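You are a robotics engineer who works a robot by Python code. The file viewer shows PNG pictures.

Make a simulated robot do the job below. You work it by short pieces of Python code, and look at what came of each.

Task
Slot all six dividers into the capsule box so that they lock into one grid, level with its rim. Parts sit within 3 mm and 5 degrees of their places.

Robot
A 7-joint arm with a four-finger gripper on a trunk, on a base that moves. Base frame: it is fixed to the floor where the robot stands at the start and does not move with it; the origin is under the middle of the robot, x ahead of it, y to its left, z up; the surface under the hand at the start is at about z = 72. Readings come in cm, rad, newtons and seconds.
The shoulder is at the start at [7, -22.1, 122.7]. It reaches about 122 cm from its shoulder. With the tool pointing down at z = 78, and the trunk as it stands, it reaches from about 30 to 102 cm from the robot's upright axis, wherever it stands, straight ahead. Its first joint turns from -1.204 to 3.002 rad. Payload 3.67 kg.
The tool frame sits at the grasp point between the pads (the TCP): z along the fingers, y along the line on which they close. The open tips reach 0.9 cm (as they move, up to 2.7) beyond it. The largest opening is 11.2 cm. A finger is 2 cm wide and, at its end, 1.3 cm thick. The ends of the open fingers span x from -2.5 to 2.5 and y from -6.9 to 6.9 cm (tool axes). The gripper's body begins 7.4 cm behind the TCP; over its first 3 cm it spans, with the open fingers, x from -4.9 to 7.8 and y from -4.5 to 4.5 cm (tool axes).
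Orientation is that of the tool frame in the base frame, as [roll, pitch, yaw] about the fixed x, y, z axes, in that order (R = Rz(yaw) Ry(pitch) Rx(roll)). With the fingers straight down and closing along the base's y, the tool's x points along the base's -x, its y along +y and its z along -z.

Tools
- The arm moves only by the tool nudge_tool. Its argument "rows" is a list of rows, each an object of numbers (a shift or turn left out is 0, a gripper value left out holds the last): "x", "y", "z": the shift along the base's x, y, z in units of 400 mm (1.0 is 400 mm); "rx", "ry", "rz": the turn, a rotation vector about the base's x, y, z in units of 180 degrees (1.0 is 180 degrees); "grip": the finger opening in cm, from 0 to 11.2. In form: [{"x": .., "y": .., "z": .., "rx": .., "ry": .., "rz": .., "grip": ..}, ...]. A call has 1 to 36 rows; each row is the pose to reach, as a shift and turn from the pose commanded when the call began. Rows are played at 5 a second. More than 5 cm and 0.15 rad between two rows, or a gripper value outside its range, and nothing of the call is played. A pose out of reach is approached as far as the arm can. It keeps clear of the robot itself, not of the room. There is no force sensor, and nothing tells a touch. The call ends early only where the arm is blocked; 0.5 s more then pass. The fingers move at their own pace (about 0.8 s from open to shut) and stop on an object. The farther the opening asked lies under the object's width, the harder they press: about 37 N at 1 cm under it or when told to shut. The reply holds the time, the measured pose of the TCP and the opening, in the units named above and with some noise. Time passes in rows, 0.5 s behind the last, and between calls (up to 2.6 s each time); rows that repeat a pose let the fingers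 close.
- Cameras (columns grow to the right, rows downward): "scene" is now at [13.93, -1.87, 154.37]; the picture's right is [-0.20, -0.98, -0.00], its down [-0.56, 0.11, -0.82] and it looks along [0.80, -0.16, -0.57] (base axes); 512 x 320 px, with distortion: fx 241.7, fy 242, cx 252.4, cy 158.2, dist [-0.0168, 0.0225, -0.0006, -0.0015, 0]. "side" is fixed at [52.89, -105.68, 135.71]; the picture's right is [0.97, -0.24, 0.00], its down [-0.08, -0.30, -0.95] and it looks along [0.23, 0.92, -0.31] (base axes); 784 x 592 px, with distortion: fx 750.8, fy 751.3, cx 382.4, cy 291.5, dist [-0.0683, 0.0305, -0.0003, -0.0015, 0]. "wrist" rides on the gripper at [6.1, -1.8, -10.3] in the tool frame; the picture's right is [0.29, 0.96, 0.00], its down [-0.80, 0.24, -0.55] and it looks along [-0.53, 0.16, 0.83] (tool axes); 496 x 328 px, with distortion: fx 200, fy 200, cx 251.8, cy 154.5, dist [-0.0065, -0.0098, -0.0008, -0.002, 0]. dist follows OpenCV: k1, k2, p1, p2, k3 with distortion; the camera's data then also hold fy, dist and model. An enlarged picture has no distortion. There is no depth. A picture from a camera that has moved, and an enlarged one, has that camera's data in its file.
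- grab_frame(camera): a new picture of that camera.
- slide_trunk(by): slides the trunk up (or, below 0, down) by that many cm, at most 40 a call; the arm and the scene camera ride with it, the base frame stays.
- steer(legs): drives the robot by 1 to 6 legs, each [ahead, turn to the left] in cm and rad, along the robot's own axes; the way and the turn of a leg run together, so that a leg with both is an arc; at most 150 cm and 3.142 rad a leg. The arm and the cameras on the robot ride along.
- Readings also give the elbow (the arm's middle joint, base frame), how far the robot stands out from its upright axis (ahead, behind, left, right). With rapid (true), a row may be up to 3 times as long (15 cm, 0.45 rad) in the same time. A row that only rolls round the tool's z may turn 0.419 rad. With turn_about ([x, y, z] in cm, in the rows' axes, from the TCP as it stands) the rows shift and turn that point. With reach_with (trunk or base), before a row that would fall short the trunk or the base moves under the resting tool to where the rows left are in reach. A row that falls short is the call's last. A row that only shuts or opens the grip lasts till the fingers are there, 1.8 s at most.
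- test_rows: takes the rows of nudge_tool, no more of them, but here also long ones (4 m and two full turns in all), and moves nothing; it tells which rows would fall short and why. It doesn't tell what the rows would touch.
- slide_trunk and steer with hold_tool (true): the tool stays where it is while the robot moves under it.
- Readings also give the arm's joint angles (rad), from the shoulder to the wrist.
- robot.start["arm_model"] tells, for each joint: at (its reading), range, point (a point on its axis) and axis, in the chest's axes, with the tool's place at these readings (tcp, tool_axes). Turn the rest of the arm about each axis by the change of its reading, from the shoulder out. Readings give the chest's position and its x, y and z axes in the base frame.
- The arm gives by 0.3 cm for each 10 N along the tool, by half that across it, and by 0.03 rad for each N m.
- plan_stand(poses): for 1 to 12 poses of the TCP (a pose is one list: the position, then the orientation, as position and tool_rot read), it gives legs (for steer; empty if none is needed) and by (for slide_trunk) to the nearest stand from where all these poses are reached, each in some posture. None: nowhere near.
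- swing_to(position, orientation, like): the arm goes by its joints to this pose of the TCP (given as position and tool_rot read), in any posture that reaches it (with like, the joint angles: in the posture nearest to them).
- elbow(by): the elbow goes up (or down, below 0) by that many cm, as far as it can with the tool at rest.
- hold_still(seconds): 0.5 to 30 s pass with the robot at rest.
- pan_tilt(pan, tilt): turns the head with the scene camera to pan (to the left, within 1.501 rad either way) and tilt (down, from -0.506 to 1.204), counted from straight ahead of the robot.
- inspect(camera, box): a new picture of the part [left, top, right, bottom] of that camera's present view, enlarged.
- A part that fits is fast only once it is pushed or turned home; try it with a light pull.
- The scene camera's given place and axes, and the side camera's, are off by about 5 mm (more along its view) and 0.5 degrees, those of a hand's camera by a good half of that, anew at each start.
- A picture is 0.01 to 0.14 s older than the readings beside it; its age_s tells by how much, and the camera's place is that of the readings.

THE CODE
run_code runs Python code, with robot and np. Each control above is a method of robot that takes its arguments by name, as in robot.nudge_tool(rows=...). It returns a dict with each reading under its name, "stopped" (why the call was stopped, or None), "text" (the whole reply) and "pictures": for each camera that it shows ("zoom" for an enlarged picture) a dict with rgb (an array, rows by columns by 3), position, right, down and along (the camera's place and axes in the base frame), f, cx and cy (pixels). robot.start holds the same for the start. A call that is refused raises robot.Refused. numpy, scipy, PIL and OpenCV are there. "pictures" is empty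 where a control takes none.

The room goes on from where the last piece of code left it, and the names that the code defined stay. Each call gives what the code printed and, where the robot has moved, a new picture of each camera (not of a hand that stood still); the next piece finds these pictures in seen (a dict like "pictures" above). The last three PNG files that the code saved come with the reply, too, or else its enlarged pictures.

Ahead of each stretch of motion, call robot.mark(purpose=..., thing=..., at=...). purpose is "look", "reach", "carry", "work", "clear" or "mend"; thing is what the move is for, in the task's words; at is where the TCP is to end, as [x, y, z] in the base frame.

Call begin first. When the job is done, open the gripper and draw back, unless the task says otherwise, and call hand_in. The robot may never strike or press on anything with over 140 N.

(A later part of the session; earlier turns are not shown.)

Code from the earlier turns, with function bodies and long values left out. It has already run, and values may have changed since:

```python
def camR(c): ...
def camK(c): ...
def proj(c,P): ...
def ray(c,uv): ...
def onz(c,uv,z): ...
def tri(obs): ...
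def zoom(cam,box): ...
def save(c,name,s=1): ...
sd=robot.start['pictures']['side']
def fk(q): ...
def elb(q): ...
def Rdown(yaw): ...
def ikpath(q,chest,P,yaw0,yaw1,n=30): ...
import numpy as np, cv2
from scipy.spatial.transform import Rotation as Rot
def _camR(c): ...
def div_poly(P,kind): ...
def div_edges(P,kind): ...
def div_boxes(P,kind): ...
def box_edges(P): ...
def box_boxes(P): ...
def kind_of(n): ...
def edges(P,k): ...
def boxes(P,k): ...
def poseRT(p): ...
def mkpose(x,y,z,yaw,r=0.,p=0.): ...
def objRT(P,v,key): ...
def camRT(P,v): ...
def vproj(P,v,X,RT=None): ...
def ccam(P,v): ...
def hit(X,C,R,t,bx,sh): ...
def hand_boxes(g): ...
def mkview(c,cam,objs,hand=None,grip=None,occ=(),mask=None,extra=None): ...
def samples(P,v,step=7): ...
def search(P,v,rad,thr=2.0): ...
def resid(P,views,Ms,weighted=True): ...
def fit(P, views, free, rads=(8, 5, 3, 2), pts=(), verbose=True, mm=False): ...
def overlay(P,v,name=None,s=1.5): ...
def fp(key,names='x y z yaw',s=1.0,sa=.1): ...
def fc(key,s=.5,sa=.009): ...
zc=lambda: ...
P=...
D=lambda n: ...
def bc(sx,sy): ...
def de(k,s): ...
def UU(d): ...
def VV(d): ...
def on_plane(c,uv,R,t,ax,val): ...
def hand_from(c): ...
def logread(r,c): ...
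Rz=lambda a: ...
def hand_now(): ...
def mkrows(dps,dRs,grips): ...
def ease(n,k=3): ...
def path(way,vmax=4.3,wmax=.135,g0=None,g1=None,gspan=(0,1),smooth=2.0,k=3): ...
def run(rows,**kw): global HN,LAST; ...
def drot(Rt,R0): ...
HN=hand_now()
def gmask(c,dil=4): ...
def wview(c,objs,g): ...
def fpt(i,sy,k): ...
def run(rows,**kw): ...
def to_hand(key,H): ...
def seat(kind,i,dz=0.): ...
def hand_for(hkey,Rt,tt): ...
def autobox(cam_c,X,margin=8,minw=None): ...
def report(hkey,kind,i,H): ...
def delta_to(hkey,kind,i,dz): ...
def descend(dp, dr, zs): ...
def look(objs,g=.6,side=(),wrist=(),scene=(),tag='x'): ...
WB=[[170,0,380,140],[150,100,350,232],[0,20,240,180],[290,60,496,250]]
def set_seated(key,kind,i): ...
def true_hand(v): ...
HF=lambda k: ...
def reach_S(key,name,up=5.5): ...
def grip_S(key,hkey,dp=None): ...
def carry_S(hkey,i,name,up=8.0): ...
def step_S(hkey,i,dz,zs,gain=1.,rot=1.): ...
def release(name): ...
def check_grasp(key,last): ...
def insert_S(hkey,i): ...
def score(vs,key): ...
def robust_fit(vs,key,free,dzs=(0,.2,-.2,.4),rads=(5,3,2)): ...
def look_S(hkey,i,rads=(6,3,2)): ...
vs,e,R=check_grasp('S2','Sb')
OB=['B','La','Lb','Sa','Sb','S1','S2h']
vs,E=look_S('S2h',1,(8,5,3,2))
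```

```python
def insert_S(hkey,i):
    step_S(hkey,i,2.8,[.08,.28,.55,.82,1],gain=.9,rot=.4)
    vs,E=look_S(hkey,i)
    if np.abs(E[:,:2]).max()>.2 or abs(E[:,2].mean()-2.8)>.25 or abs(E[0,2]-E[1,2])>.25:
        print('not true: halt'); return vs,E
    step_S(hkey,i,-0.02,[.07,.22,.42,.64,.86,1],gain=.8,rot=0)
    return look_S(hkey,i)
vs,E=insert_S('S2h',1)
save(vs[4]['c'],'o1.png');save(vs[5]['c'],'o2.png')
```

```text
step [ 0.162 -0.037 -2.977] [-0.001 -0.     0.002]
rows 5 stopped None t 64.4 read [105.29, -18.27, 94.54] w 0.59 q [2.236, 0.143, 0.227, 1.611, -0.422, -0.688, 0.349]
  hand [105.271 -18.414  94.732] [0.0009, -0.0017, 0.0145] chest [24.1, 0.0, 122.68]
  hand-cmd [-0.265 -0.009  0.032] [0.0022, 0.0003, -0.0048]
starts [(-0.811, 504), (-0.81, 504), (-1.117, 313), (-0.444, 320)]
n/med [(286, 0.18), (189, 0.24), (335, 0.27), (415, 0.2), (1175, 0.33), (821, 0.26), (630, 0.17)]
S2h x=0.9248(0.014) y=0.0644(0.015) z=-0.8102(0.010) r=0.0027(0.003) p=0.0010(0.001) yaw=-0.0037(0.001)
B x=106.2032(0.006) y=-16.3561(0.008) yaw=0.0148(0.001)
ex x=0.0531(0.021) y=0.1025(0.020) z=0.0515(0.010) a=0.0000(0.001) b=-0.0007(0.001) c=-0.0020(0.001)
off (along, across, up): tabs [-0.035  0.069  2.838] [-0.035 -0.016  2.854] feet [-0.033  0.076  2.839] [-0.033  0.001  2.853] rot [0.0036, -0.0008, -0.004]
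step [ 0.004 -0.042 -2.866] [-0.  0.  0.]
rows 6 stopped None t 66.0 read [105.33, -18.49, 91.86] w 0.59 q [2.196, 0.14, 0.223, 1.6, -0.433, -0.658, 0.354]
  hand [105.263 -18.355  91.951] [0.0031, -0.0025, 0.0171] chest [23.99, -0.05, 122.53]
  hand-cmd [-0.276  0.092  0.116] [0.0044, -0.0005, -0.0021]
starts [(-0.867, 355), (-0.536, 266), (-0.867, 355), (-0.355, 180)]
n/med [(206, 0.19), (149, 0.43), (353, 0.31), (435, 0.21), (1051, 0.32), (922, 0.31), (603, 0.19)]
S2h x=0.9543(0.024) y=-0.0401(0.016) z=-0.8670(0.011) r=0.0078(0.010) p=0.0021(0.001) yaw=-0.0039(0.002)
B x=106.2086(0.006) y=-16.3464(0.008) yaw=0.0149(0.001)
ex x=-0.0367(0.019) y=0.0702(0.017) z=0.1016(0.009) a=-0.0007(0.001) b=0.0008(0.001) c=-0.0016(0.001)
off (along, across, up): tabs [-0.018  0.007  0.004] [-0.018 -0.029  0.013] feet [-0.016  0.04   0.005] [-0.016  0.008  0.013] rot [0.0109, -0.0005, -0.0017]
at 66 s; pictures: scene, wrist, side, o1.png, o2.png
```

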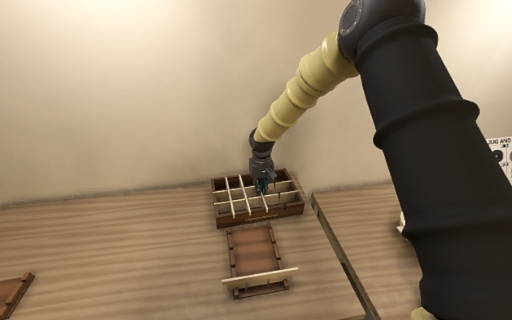

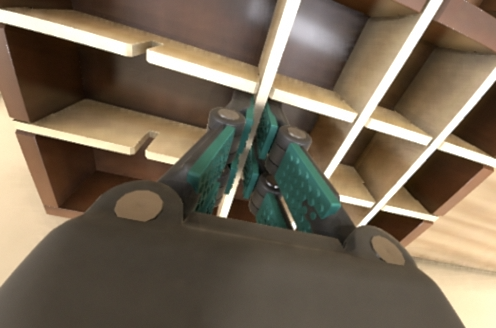

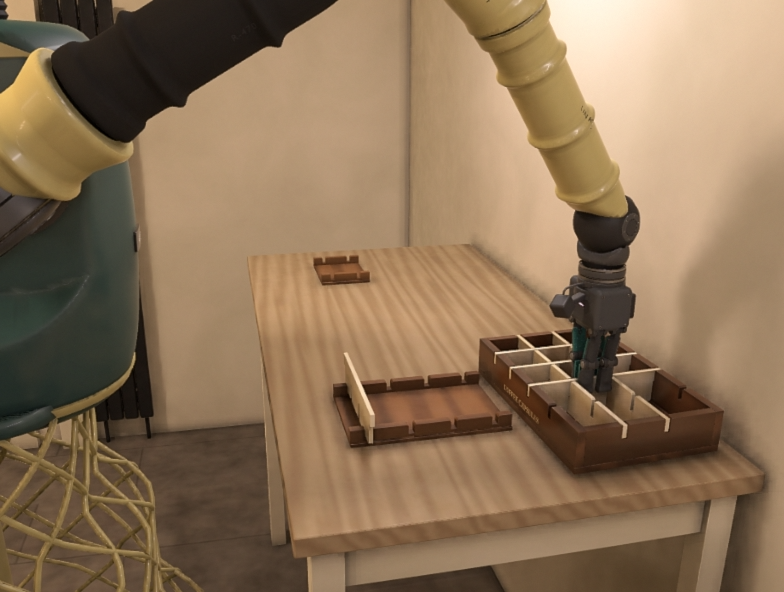

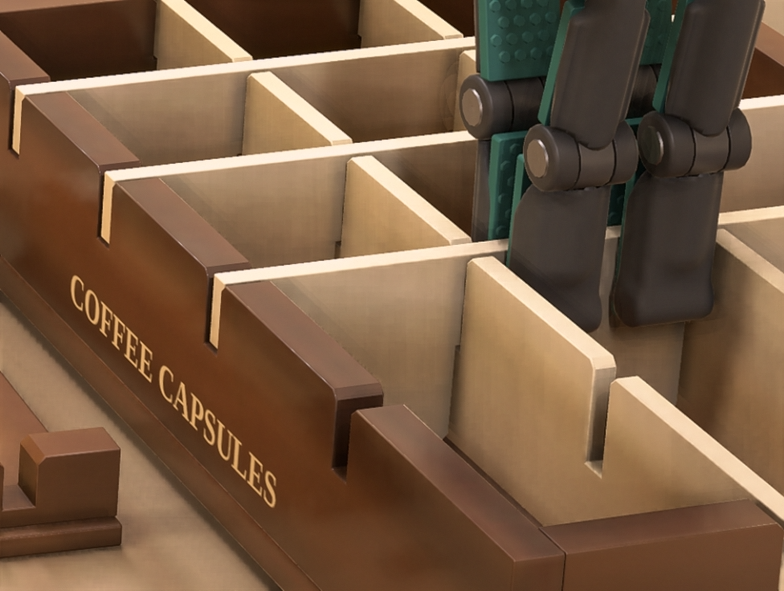

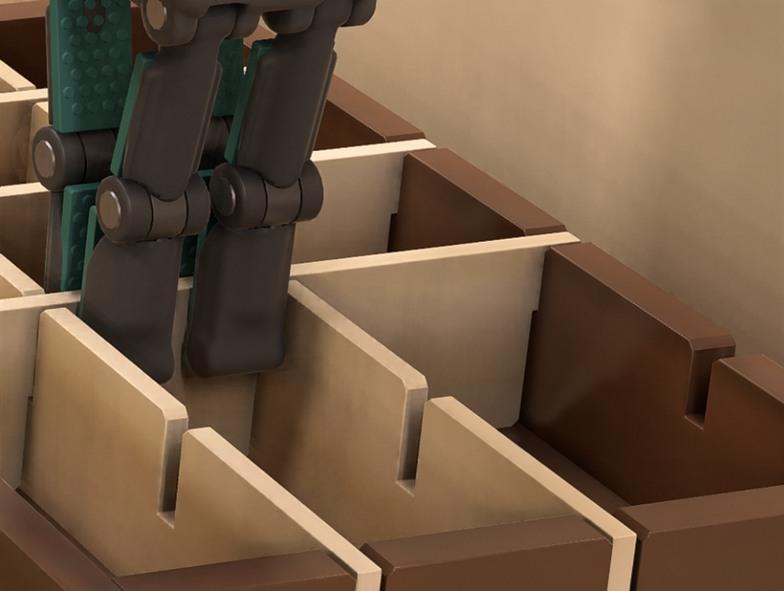

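```python
release('third short divider'); set_seated('Sc','S',1)
reach_S('S1','fourth short divider',up=6.0)
OB=['B','La','Lb','Sa','Sb','Sc','S1']
vs,e,R=check_grasp('S1','Sc'); print(seat('S',1)[1])
save(vs[6]['c'],'o1.png');overlay(P,vs[0],'o2.png')
```

```text
rows 1 stopped None t 66.9 read [105.46, -18.54, 91.71] w 2.99 q [2.194, 0.136, 0.222, 1.599, -0.433, -0.66, 0.354]
  hand [105.511 -18.343  91.789] [-0.0016, -0.0003, 0.0172] chest [24.03, -0.05, 122.52]
  hand-cmd [-0.028  0.103 -0.046] [-0.0004, 0.0017, -0.0021]
every row is in reach
[[  0.      0.      0.633   0.   ]
 [  0.      0.      2.322   0.   ]
 [ -0.097   0.025   4.954  -0.276]
 [ -1.892   0.485   6.024  -5.397]
 [ -4.575   1.173   6.059 -13.051]] [[-28.725   7.364   6.37  -81.937]
 [-31.387   8.046   6.379 -89.529]
 [-32.607   8.359   4.668 -93.011]
 [-32.608   8.359   2.031 -93.014]
 [-32.608   8.359   0.448 -93.014]
 [-32.608   8.359  -0.08  -93.014]]
rows 19 stopped None t 71.2 read [72.66, -10.16, 91.69] w 2.99 q [2.501, -0.216, 0.208, 2.37, 0.389, -0.115, 1.513]
  hand [72.81  -9.875 91.756] [-0.005, -0.0057, -1.6049] chest [23.97, -0.04, 122.73]
  hand-cmd [-0.093  0.109  0.047] [-0.0056, 0.0046, -0.0007]
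err [-0.106 -0.096  0.047] [-0.006  0.005 -0.001]
n/med [(119, 0.22), (165, 0.33), (23, 0.38), (153, 0.31), (164, 0.25), (249, 0.2), (1707, 0.26), (318, 0.19)]
Sc x=106.2248(0.045) y=-18.3467(0.072) z=91.0784(0.037) r=0.0033(0.008) p=-0.0007(0.002) yaw=0.0132(0.003)
S1 x=72.8744(0.006) y=-10.8555(0.032) yaw=-1.6041(0.001)
B x=106.1999(0.009) y=-16.3525(0.011) yaw=0.0150(0.001)
ex x=0.0435(0.023) y=0.0074(0.044) z=-0.0121(0.040) a=-0.0000(0.002) b=-0.0005(0.001) c=-0.0001(0.001)
grasp error [-0.106 -0.05   0.011]
[106.23  -18.352  91.078]
at 71 s; pictures: scene, wrist, side, o1.png, o2.png
```

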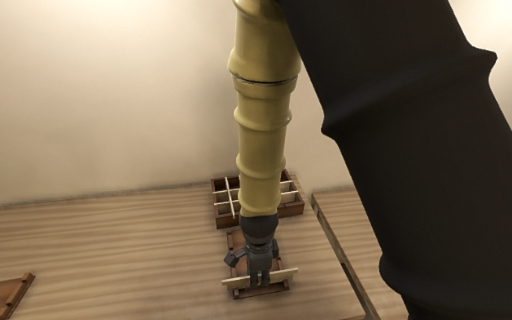

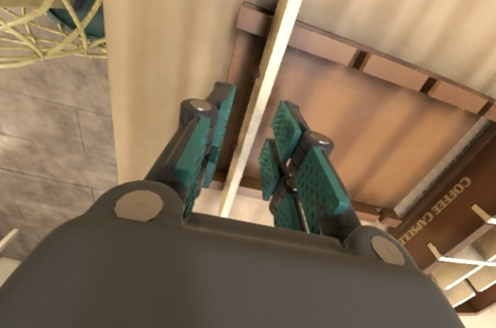

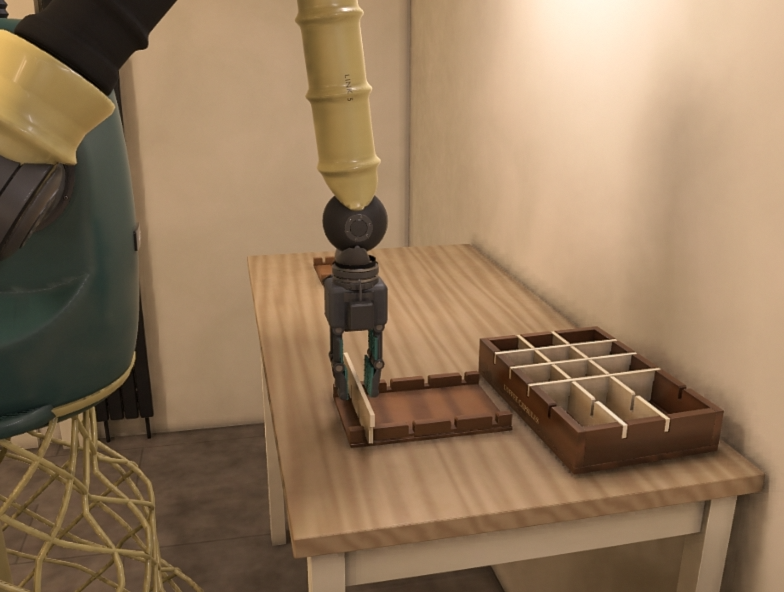

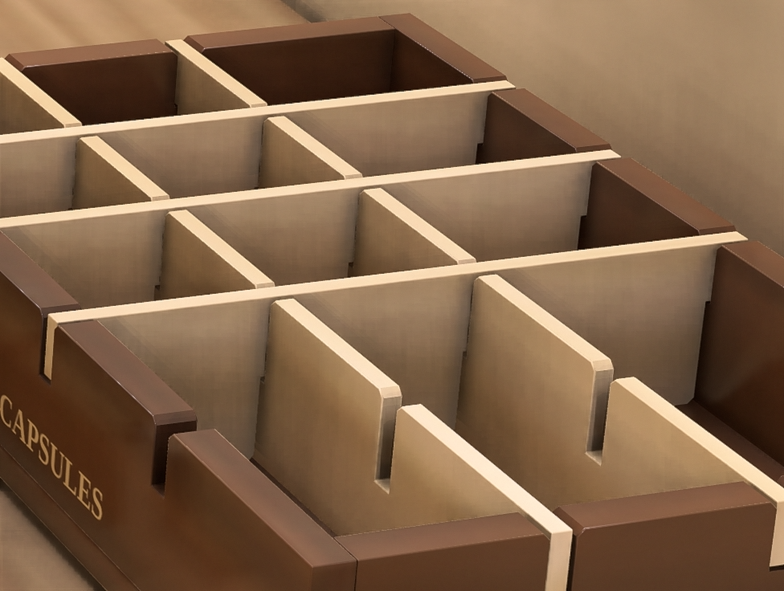

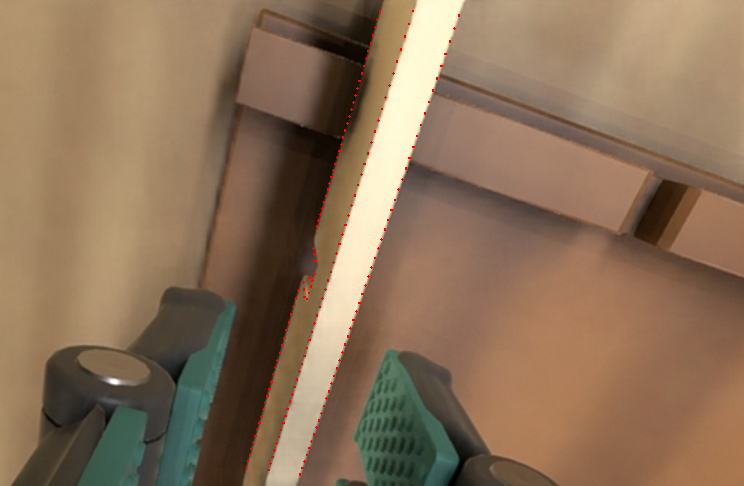

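```python
grip_S('S1','S1h',dp=-(R@e)*np.array([.8,.8,0]))
assert .4<LAST['gripper_width']<.8
carry_S('S1h',0,'fourth short divider')
OB=['B','La','Lb','Sa','Sb','Sc','S1h']
vs,E=look_S('S1h',0,(8,5,3,2))
overlay(P,vs[4],'o1.png');overlay(P,vs[0],'o2.png',1.5)
```

```text
rows 3 stopped None t 72.3 read [72.84, -9.97, 91.88] w 0.58 q [2.501, -0.216, 0.206, 2.368, 0.389, -0.12, 1.513]
  hand [72.913 -9.939 91.886] [-0.0032, -0.0037, -1.6076] chest [23.99, -0.04, 122.73]
  hand-cmd [-0.027  0.132  0.178] [-0.0036, 0.0027, -0.0035]
{'x': np.float64(0.9139918462992503), 'y': 0.0, 'z': np.float64(-0.9812637810392462), 'r': 0.0, 'p': np.float64(0.0036421794500118843), 'yaw': -0.0025}
[105.411 -24.972  97.856] [ 32.499 -15.033   5.969] [-0.002 -0.003  1.622]
every row is in reach
rows 18 stopped None t 76.3 read [105.25, -25.17, 97.45] w 0.58 q [2.285, 0.237, 0.194, 1.62, -0.459, -0.733, 0.281]
  hand [105.336 -25.114  97.637] [0.0021, -0.0021, 0.0191] chest [23.96, -0.06, 122.56]
  hand-cmd [-0.076 -0.142 -0.219] [0.002, 0.0016, 0.0016]
starts [(-0.821, 721), (-0.821, 721), (-1.13, 432), (-0.51, 421)]
n/med [(419, 0.28), (239, 0.21), (194, 0.27), (555, 0.33), (1309, 0.34), (873, 0.29), (692, 0.23)]
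S1h x=0.8339(0.012) y=-0.0458(0.016) z=-0.8204(0.009) r=-0.0043(0.003) p=0.0029(0.001) yaw=-0.0034(0.001)
B x=106.2040(0.008) y=-16.3438(0.007) yaw=0.0148(0.001)
ex x=0.0063(0.022) y=-0.0318(0.025) z=-0.0740(0.016) a=-0.0009(0.001) b=0.0007(0.001) c=-0.0008(0.001)
off (along, across, up): tabs [-0.163 -0.206  5.748] [-0.163 -0.187  5.732] feet [-0.166 -0.212  5.747] [-0.166 -0.195  5.733] rot [-0.0022, 0.0008, 0.0009]
at 76 s; pictures: scene, wrist, side, o1.png, o2.png
```

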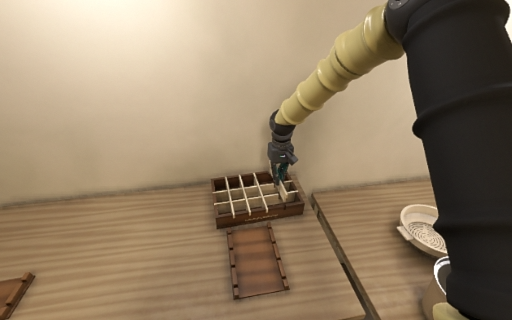

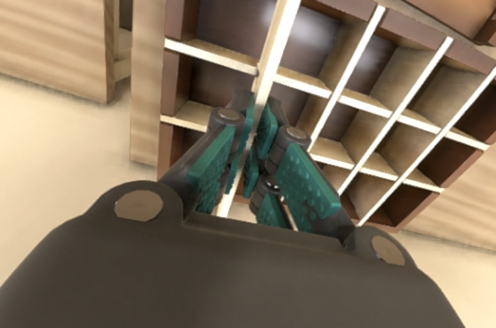

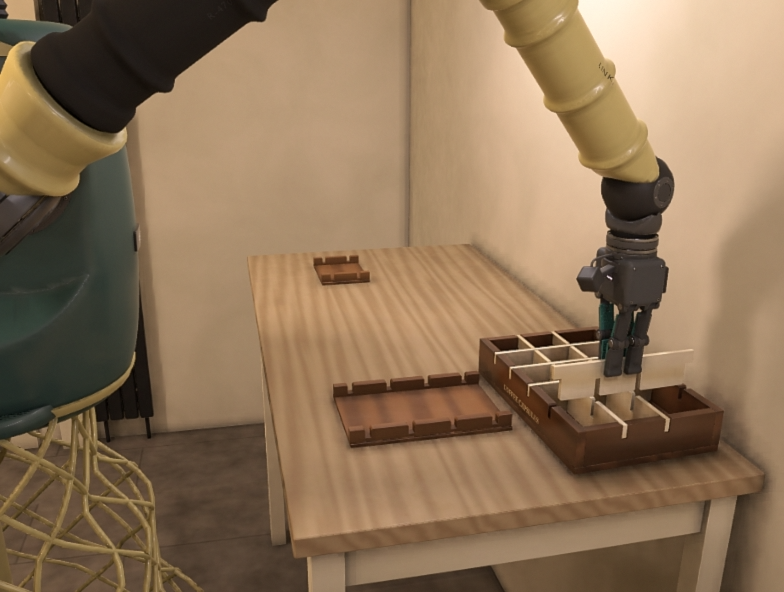

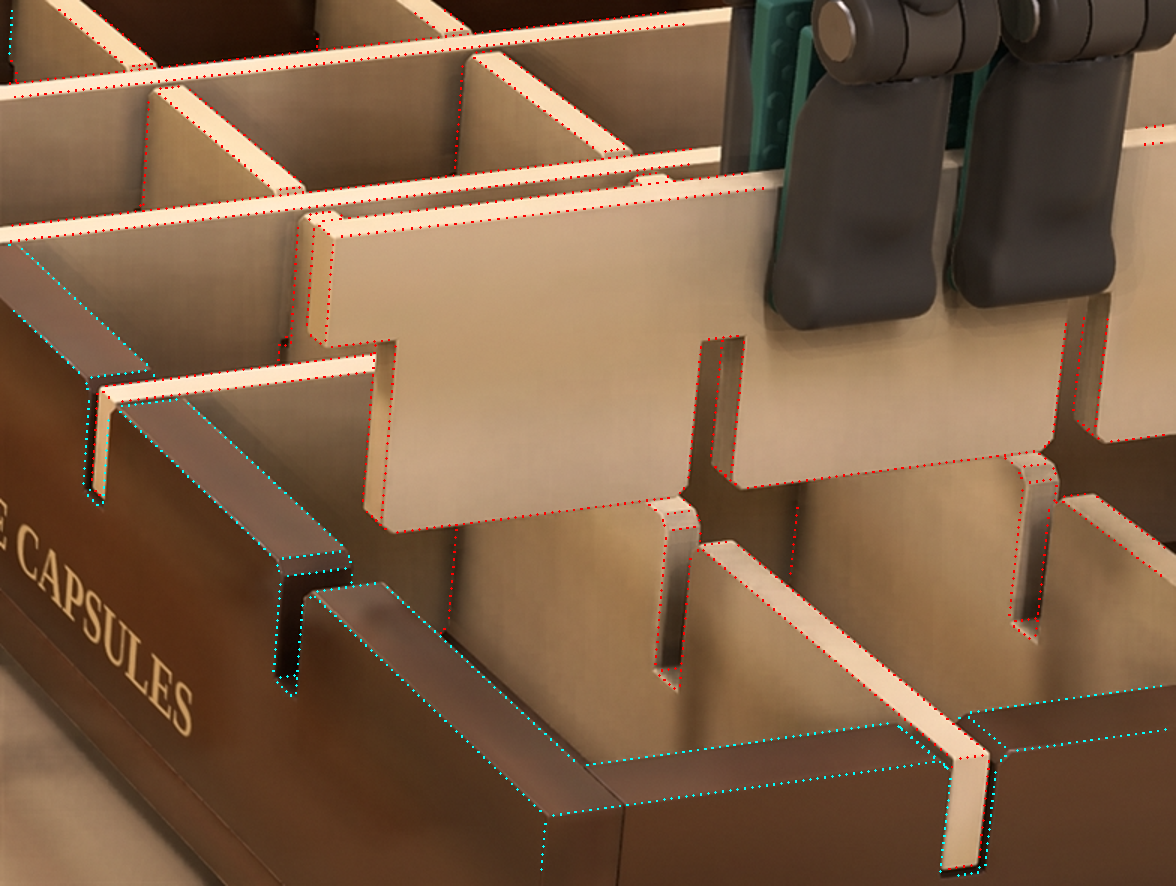

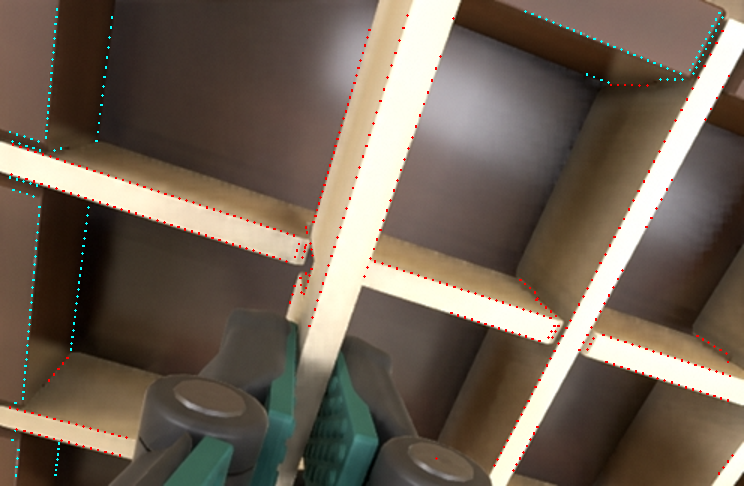

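```python
vs,E=insert_S('S1h',0)
save(vs[4]['c'],'o1.png');save(vs[5]['c'],'o2.png')
```

```text
step [ 0.118  0.165 -2.94 ] [ 0.001 -0.    -0.   ]
rows 5 stopped None t 77.8 read [105.29, -25.19, 94.72] w 0.58 q [2.241, 0.236, 0.195, 1.607, -0.471, -0.702, 0.291]
  hand [105.499 -25.038  94.85 ] [0.0014, -0.0028, 0.0162] chest [23.96, -0.07, 122.56]
  hand-cmd [-0.031 -0.231 -0.066] [0.0005, 0.0011, -0.0009]
starts [(-0.923, 480), (-0.592, 350), (-0.923, 480), (-0.285, 287)]
n/med [(305, 0.22), (198, 0.25), (199, 0.26), (578, 0.26), (1057, 0.33), (736, 0.28), (666, 0.26)]
S1h x=0.9153(0.014) y=-0.0135(0.015) z=-0.9228(0.009) r=-0.0021(0.003) p=0.0033(0.001) yaw=-0.0010(0.001)
B x=106.2029(0.009) y=-16.3433(0.007) yaw=0.0150(0.001)
ex x=-0.0005(0.019) y=-0.0179(0.021) z=0.0205(0.014) a=-0.0009(0.001) b=-0.0007(0.001) c=0.0004(0.001)
off (along, across, up): tabs [ 0.083 -0.094  2.857] [ 0.083 -0.088  2.846] feet [ 0.081 -0.096  2.857] [ 0.081 -0.091  2.847] rot [-0.0008, 0.0005, 0.0003]
step [-0.09   0.057 -2.872] [ 0. -0. -0.]
rows 6 stopped None t 79.3 read [105.26, -25.03, 91.93] w 0.58 q [2.203, 0.227, 0.188, 1.604, -0.473, -0.663, 0.295]
  hand [105.253 -24.963  91.865] [0.0031, -0.0032, 0.0158] chest [23.95, -0.06, 122.57]
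  hand-cmd [-0.187 -0.212 -0.179] [0.0022, 0.0008, -0.0012]
starts [(-0.995, 136), (-0.769, 312), (-1.121, 171), (-0.41, 244)]
n/med [(206, 0.24), (150, 0.52), (220, 0.26), (528, 0.27), (868, 0.36), (716, 0.31), (639, 0.21)]
S1h x=1.0341(0.023) y=0.0084(0.016) z=-0.7685(0.011) r=0.0051(0.010) p=0.0019(0.001) yaw=-0.0020(0.002)
B x=106.2034(0.009) y=-16.3352(0.008) yaw=0.0148(0.001)
ex x=0.0057(0.018) y=0.1610(0.017) z=-0.0001(0.012) a=-0.0006(0.001) b=0.0004(0.001) c=0.0010(0.001)
off (along, across, up): tabs [-0.04   0.028  0.008] [-0.04   0.008  0.036] feet [-0.036  0.053  0.01 ] [-0.036  0.035  0.034] rot [0.0082, -0.0013, -0.001]
at 79 s; pictures: scene, wrist, side, o1.png, o2.png
```

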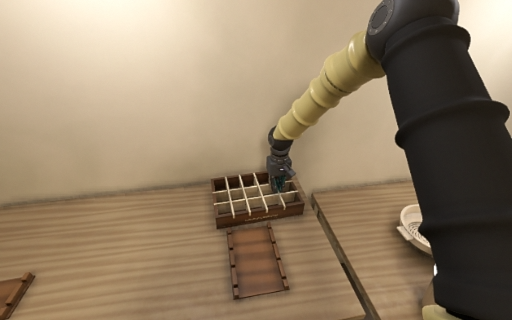

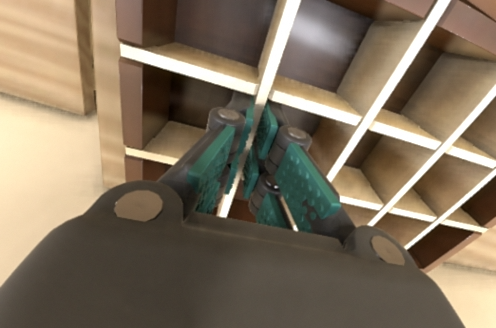

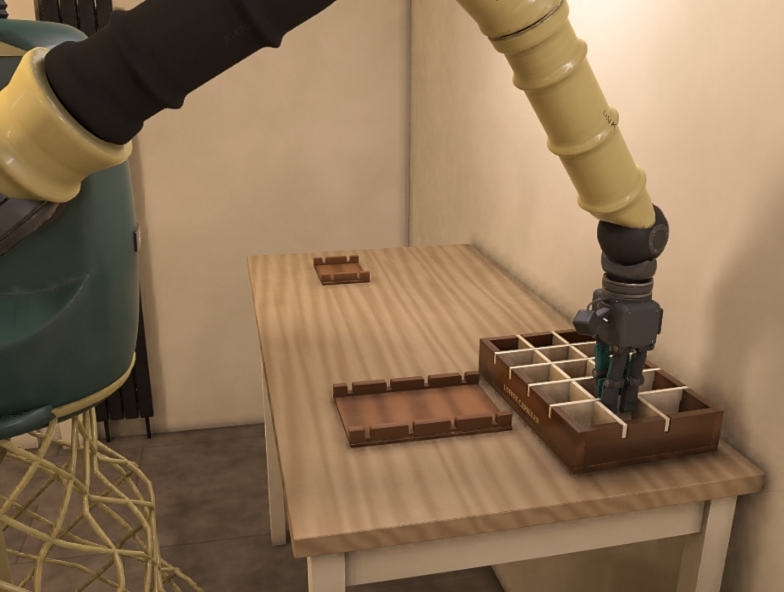

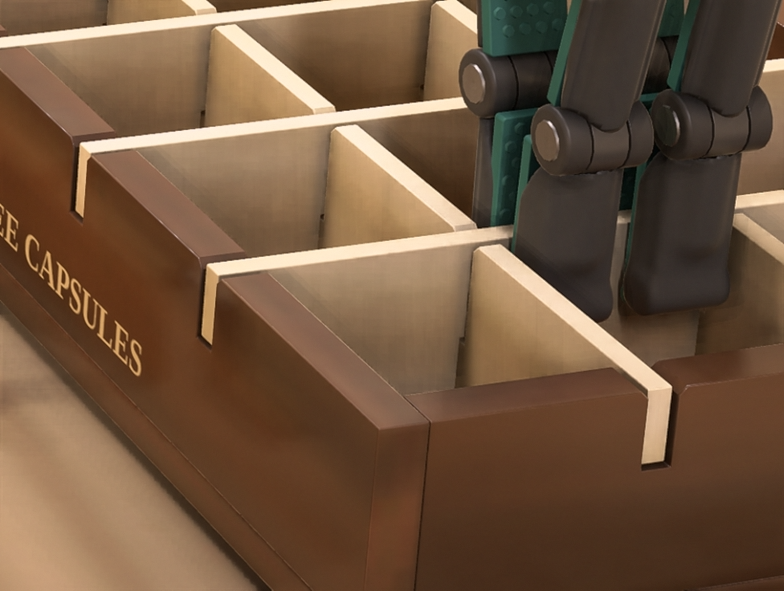

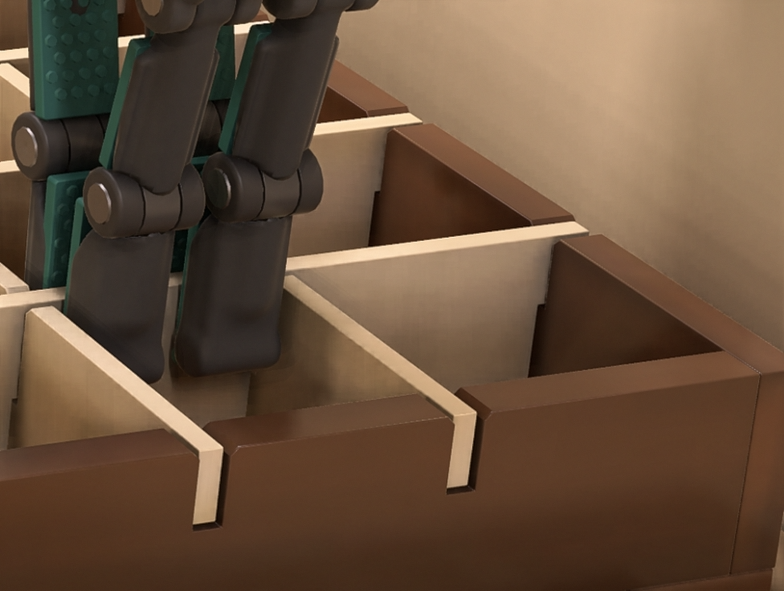

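```python
robot.mark(purpose='clear',thing='fourth short divider',at=(HN[1]+[-14,0,20]).tolist())
run([dict(grip=3.0)])
rows=path([([0,0,8],0),([-14,0,20],0)],vmax=3.5,smooth=2.5,g0=3.0,g1=11.2,gspan=(.35,1))
t=robot.test_rows(rows=rows)['text']; print(t); assert 'every row' in t
run(rows)
set_seated('Sd','S',0)
OB=['B','La','Lb','Sa','Sb','Sc','Sd']
vs=look(OB,g=11.2,side=[[475,315,605,413],[545,315,675,413],[530,365,660,463],[600,360,730,458]],wrist=[[150,60,360,220]],scene=[[205,165,310,230]])
fit(P,vs,[f for k in OB[1:] for f in fp(k,'x y z r p yaw',.3,.03)]+fp('B','x y yaw',.2,.01)+fc('ex',.1,.002),rads=(6,3,2),verbose=False)
for k,kind,i in [('La','L',1),('Lb','L',0),('Sa','S',3),('Sb','S',2),('Sc','S',1),('Sd','S',0)]:
    R,t=poseRT(P[k]); Rs,ts=seat(kind,i)
    print(k,'mm off',((t-ts)@Rs*10).round(1),'top-rim mm %.1f'%((t[2]-P['B']['z'])*10),'deg',np.degrees(Rot.from_matrix(Rs.T@R).as_rotvec()).round(2))
print(P['B'])
save(zoom('side',[470,300,740,490]),'o1.png',1.4); save(vs[-1]['c'],'o2.png',2); overlay(P,vs[2],'o3.png')
```

```text
rows 1 stopped None t 79.9 read [105.28, -25.07, 91.89] w 2.99 q [2.203, 0.227, 0.188, 1.604, -0.473, -0.663, 0.295]
  hand [105.268 -24.992  91.822] [0.0032, -0.0027, 0.0158] chest [23.95, -0.06, 122.56]
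  hand-cmd [-0.171 -0.242 -0.221] [0.0023, 0.0013, -0.0013]
every row is in reach
rows 11 stopped None t 82.6 read [91.21, -25.03, 111.75] w 10.95 q [2.674, 0.278, 0.152, 1.976, -0.456, -0.77, 0.332]
  hand [ 91.208 -25.163 111.854] [0.0045, -0.0059, 0.0165] chest [23.96, -0.07, 122.61]
  hand-cmd [-0.231 -0.413 -0.19 ] [0.0037, -0.0019, -0.0005]
La mm off [0.2 0.7 0.2] top-rim mm -0.3 deg [-1.43 -0.01  0.02]
Lb mm off [0.1 0.5 0.3] top-rim mm -0.2 deg [-1.43 -0.    0.03]
Sa mm off [-0.4 -0.1  0.2] top-rim mm -0.3 deg [0.71 0.   0.08]
Sb mm off [-0.6 -0.6  0.2] top-rim mm -0.3 deg [ 0.54 -0.01 -0.02]
Sc mm off [-0.2 -0.4  0.3] top-rim mm -0.3 deg [ 0.62 -0.03 -0.04]
Sd mm off [-0.6  0.   0.3] top-rim mm -0.3 deg [ 0.51 -0.    0.03]
{'x': 106.19314128894524, 'y': -16.357129667621194, 'z': 91.13122207465968, 'r': 0.0, 'p': 0.0, 'yaw': 0.014388265360271938}
at 83 s; pictures: scene, wrist, side, o1.png, o2.png, o3.png
```

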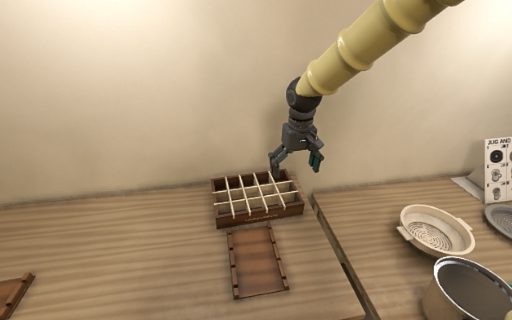

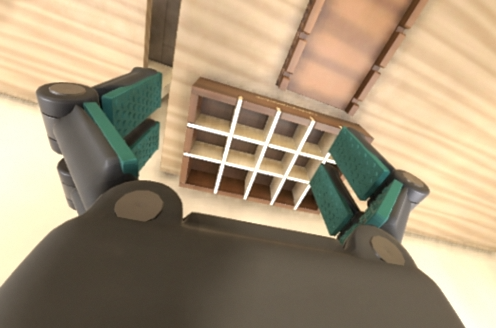

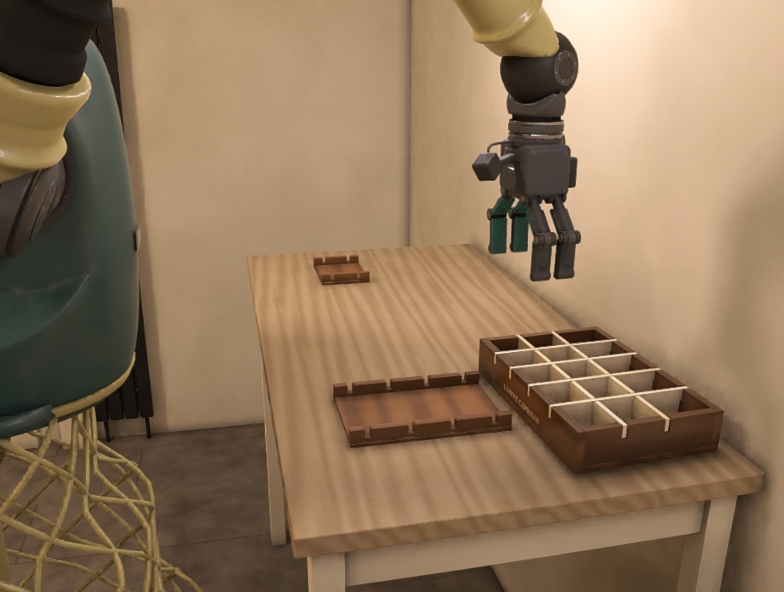

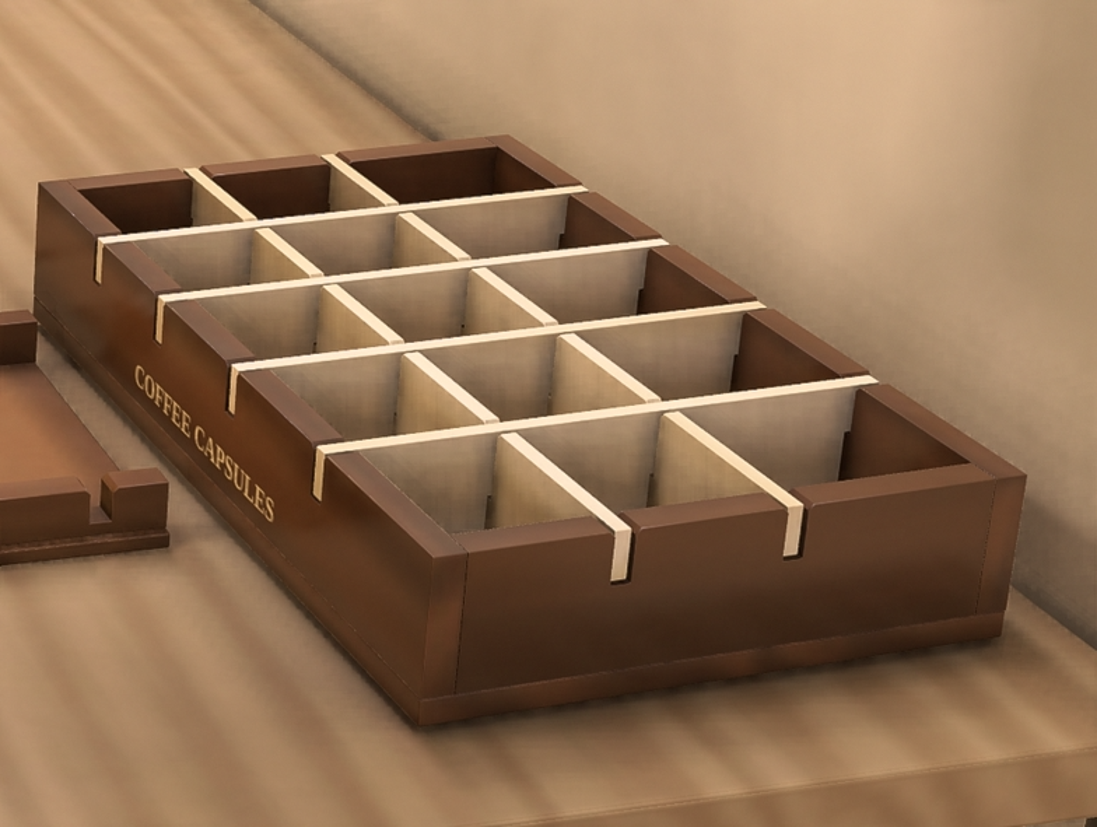

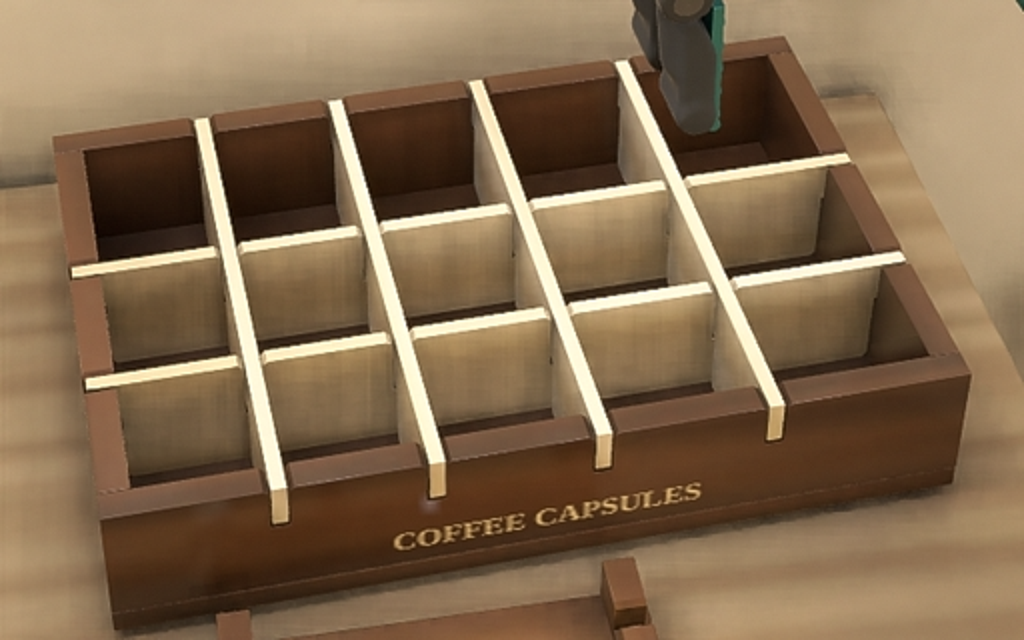

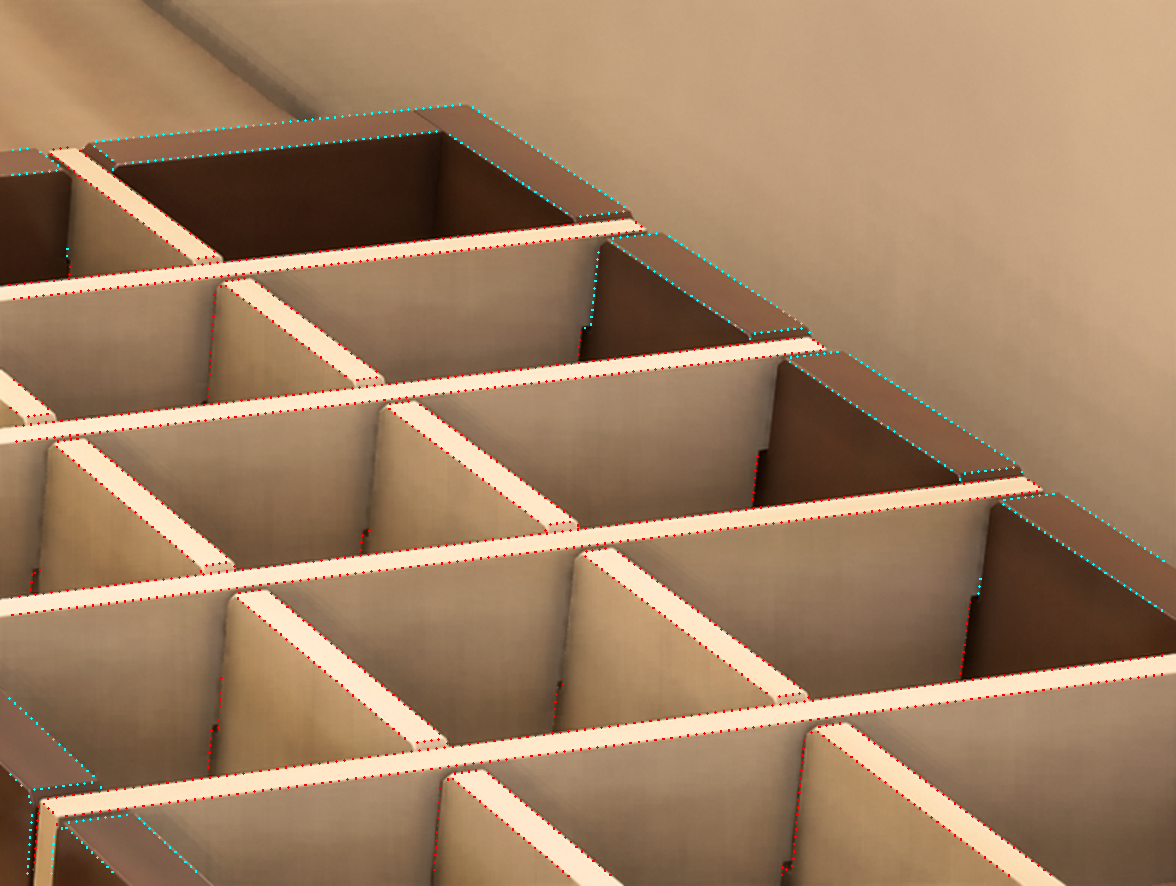

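Request:
hand_in()

```text
Handed in.
```

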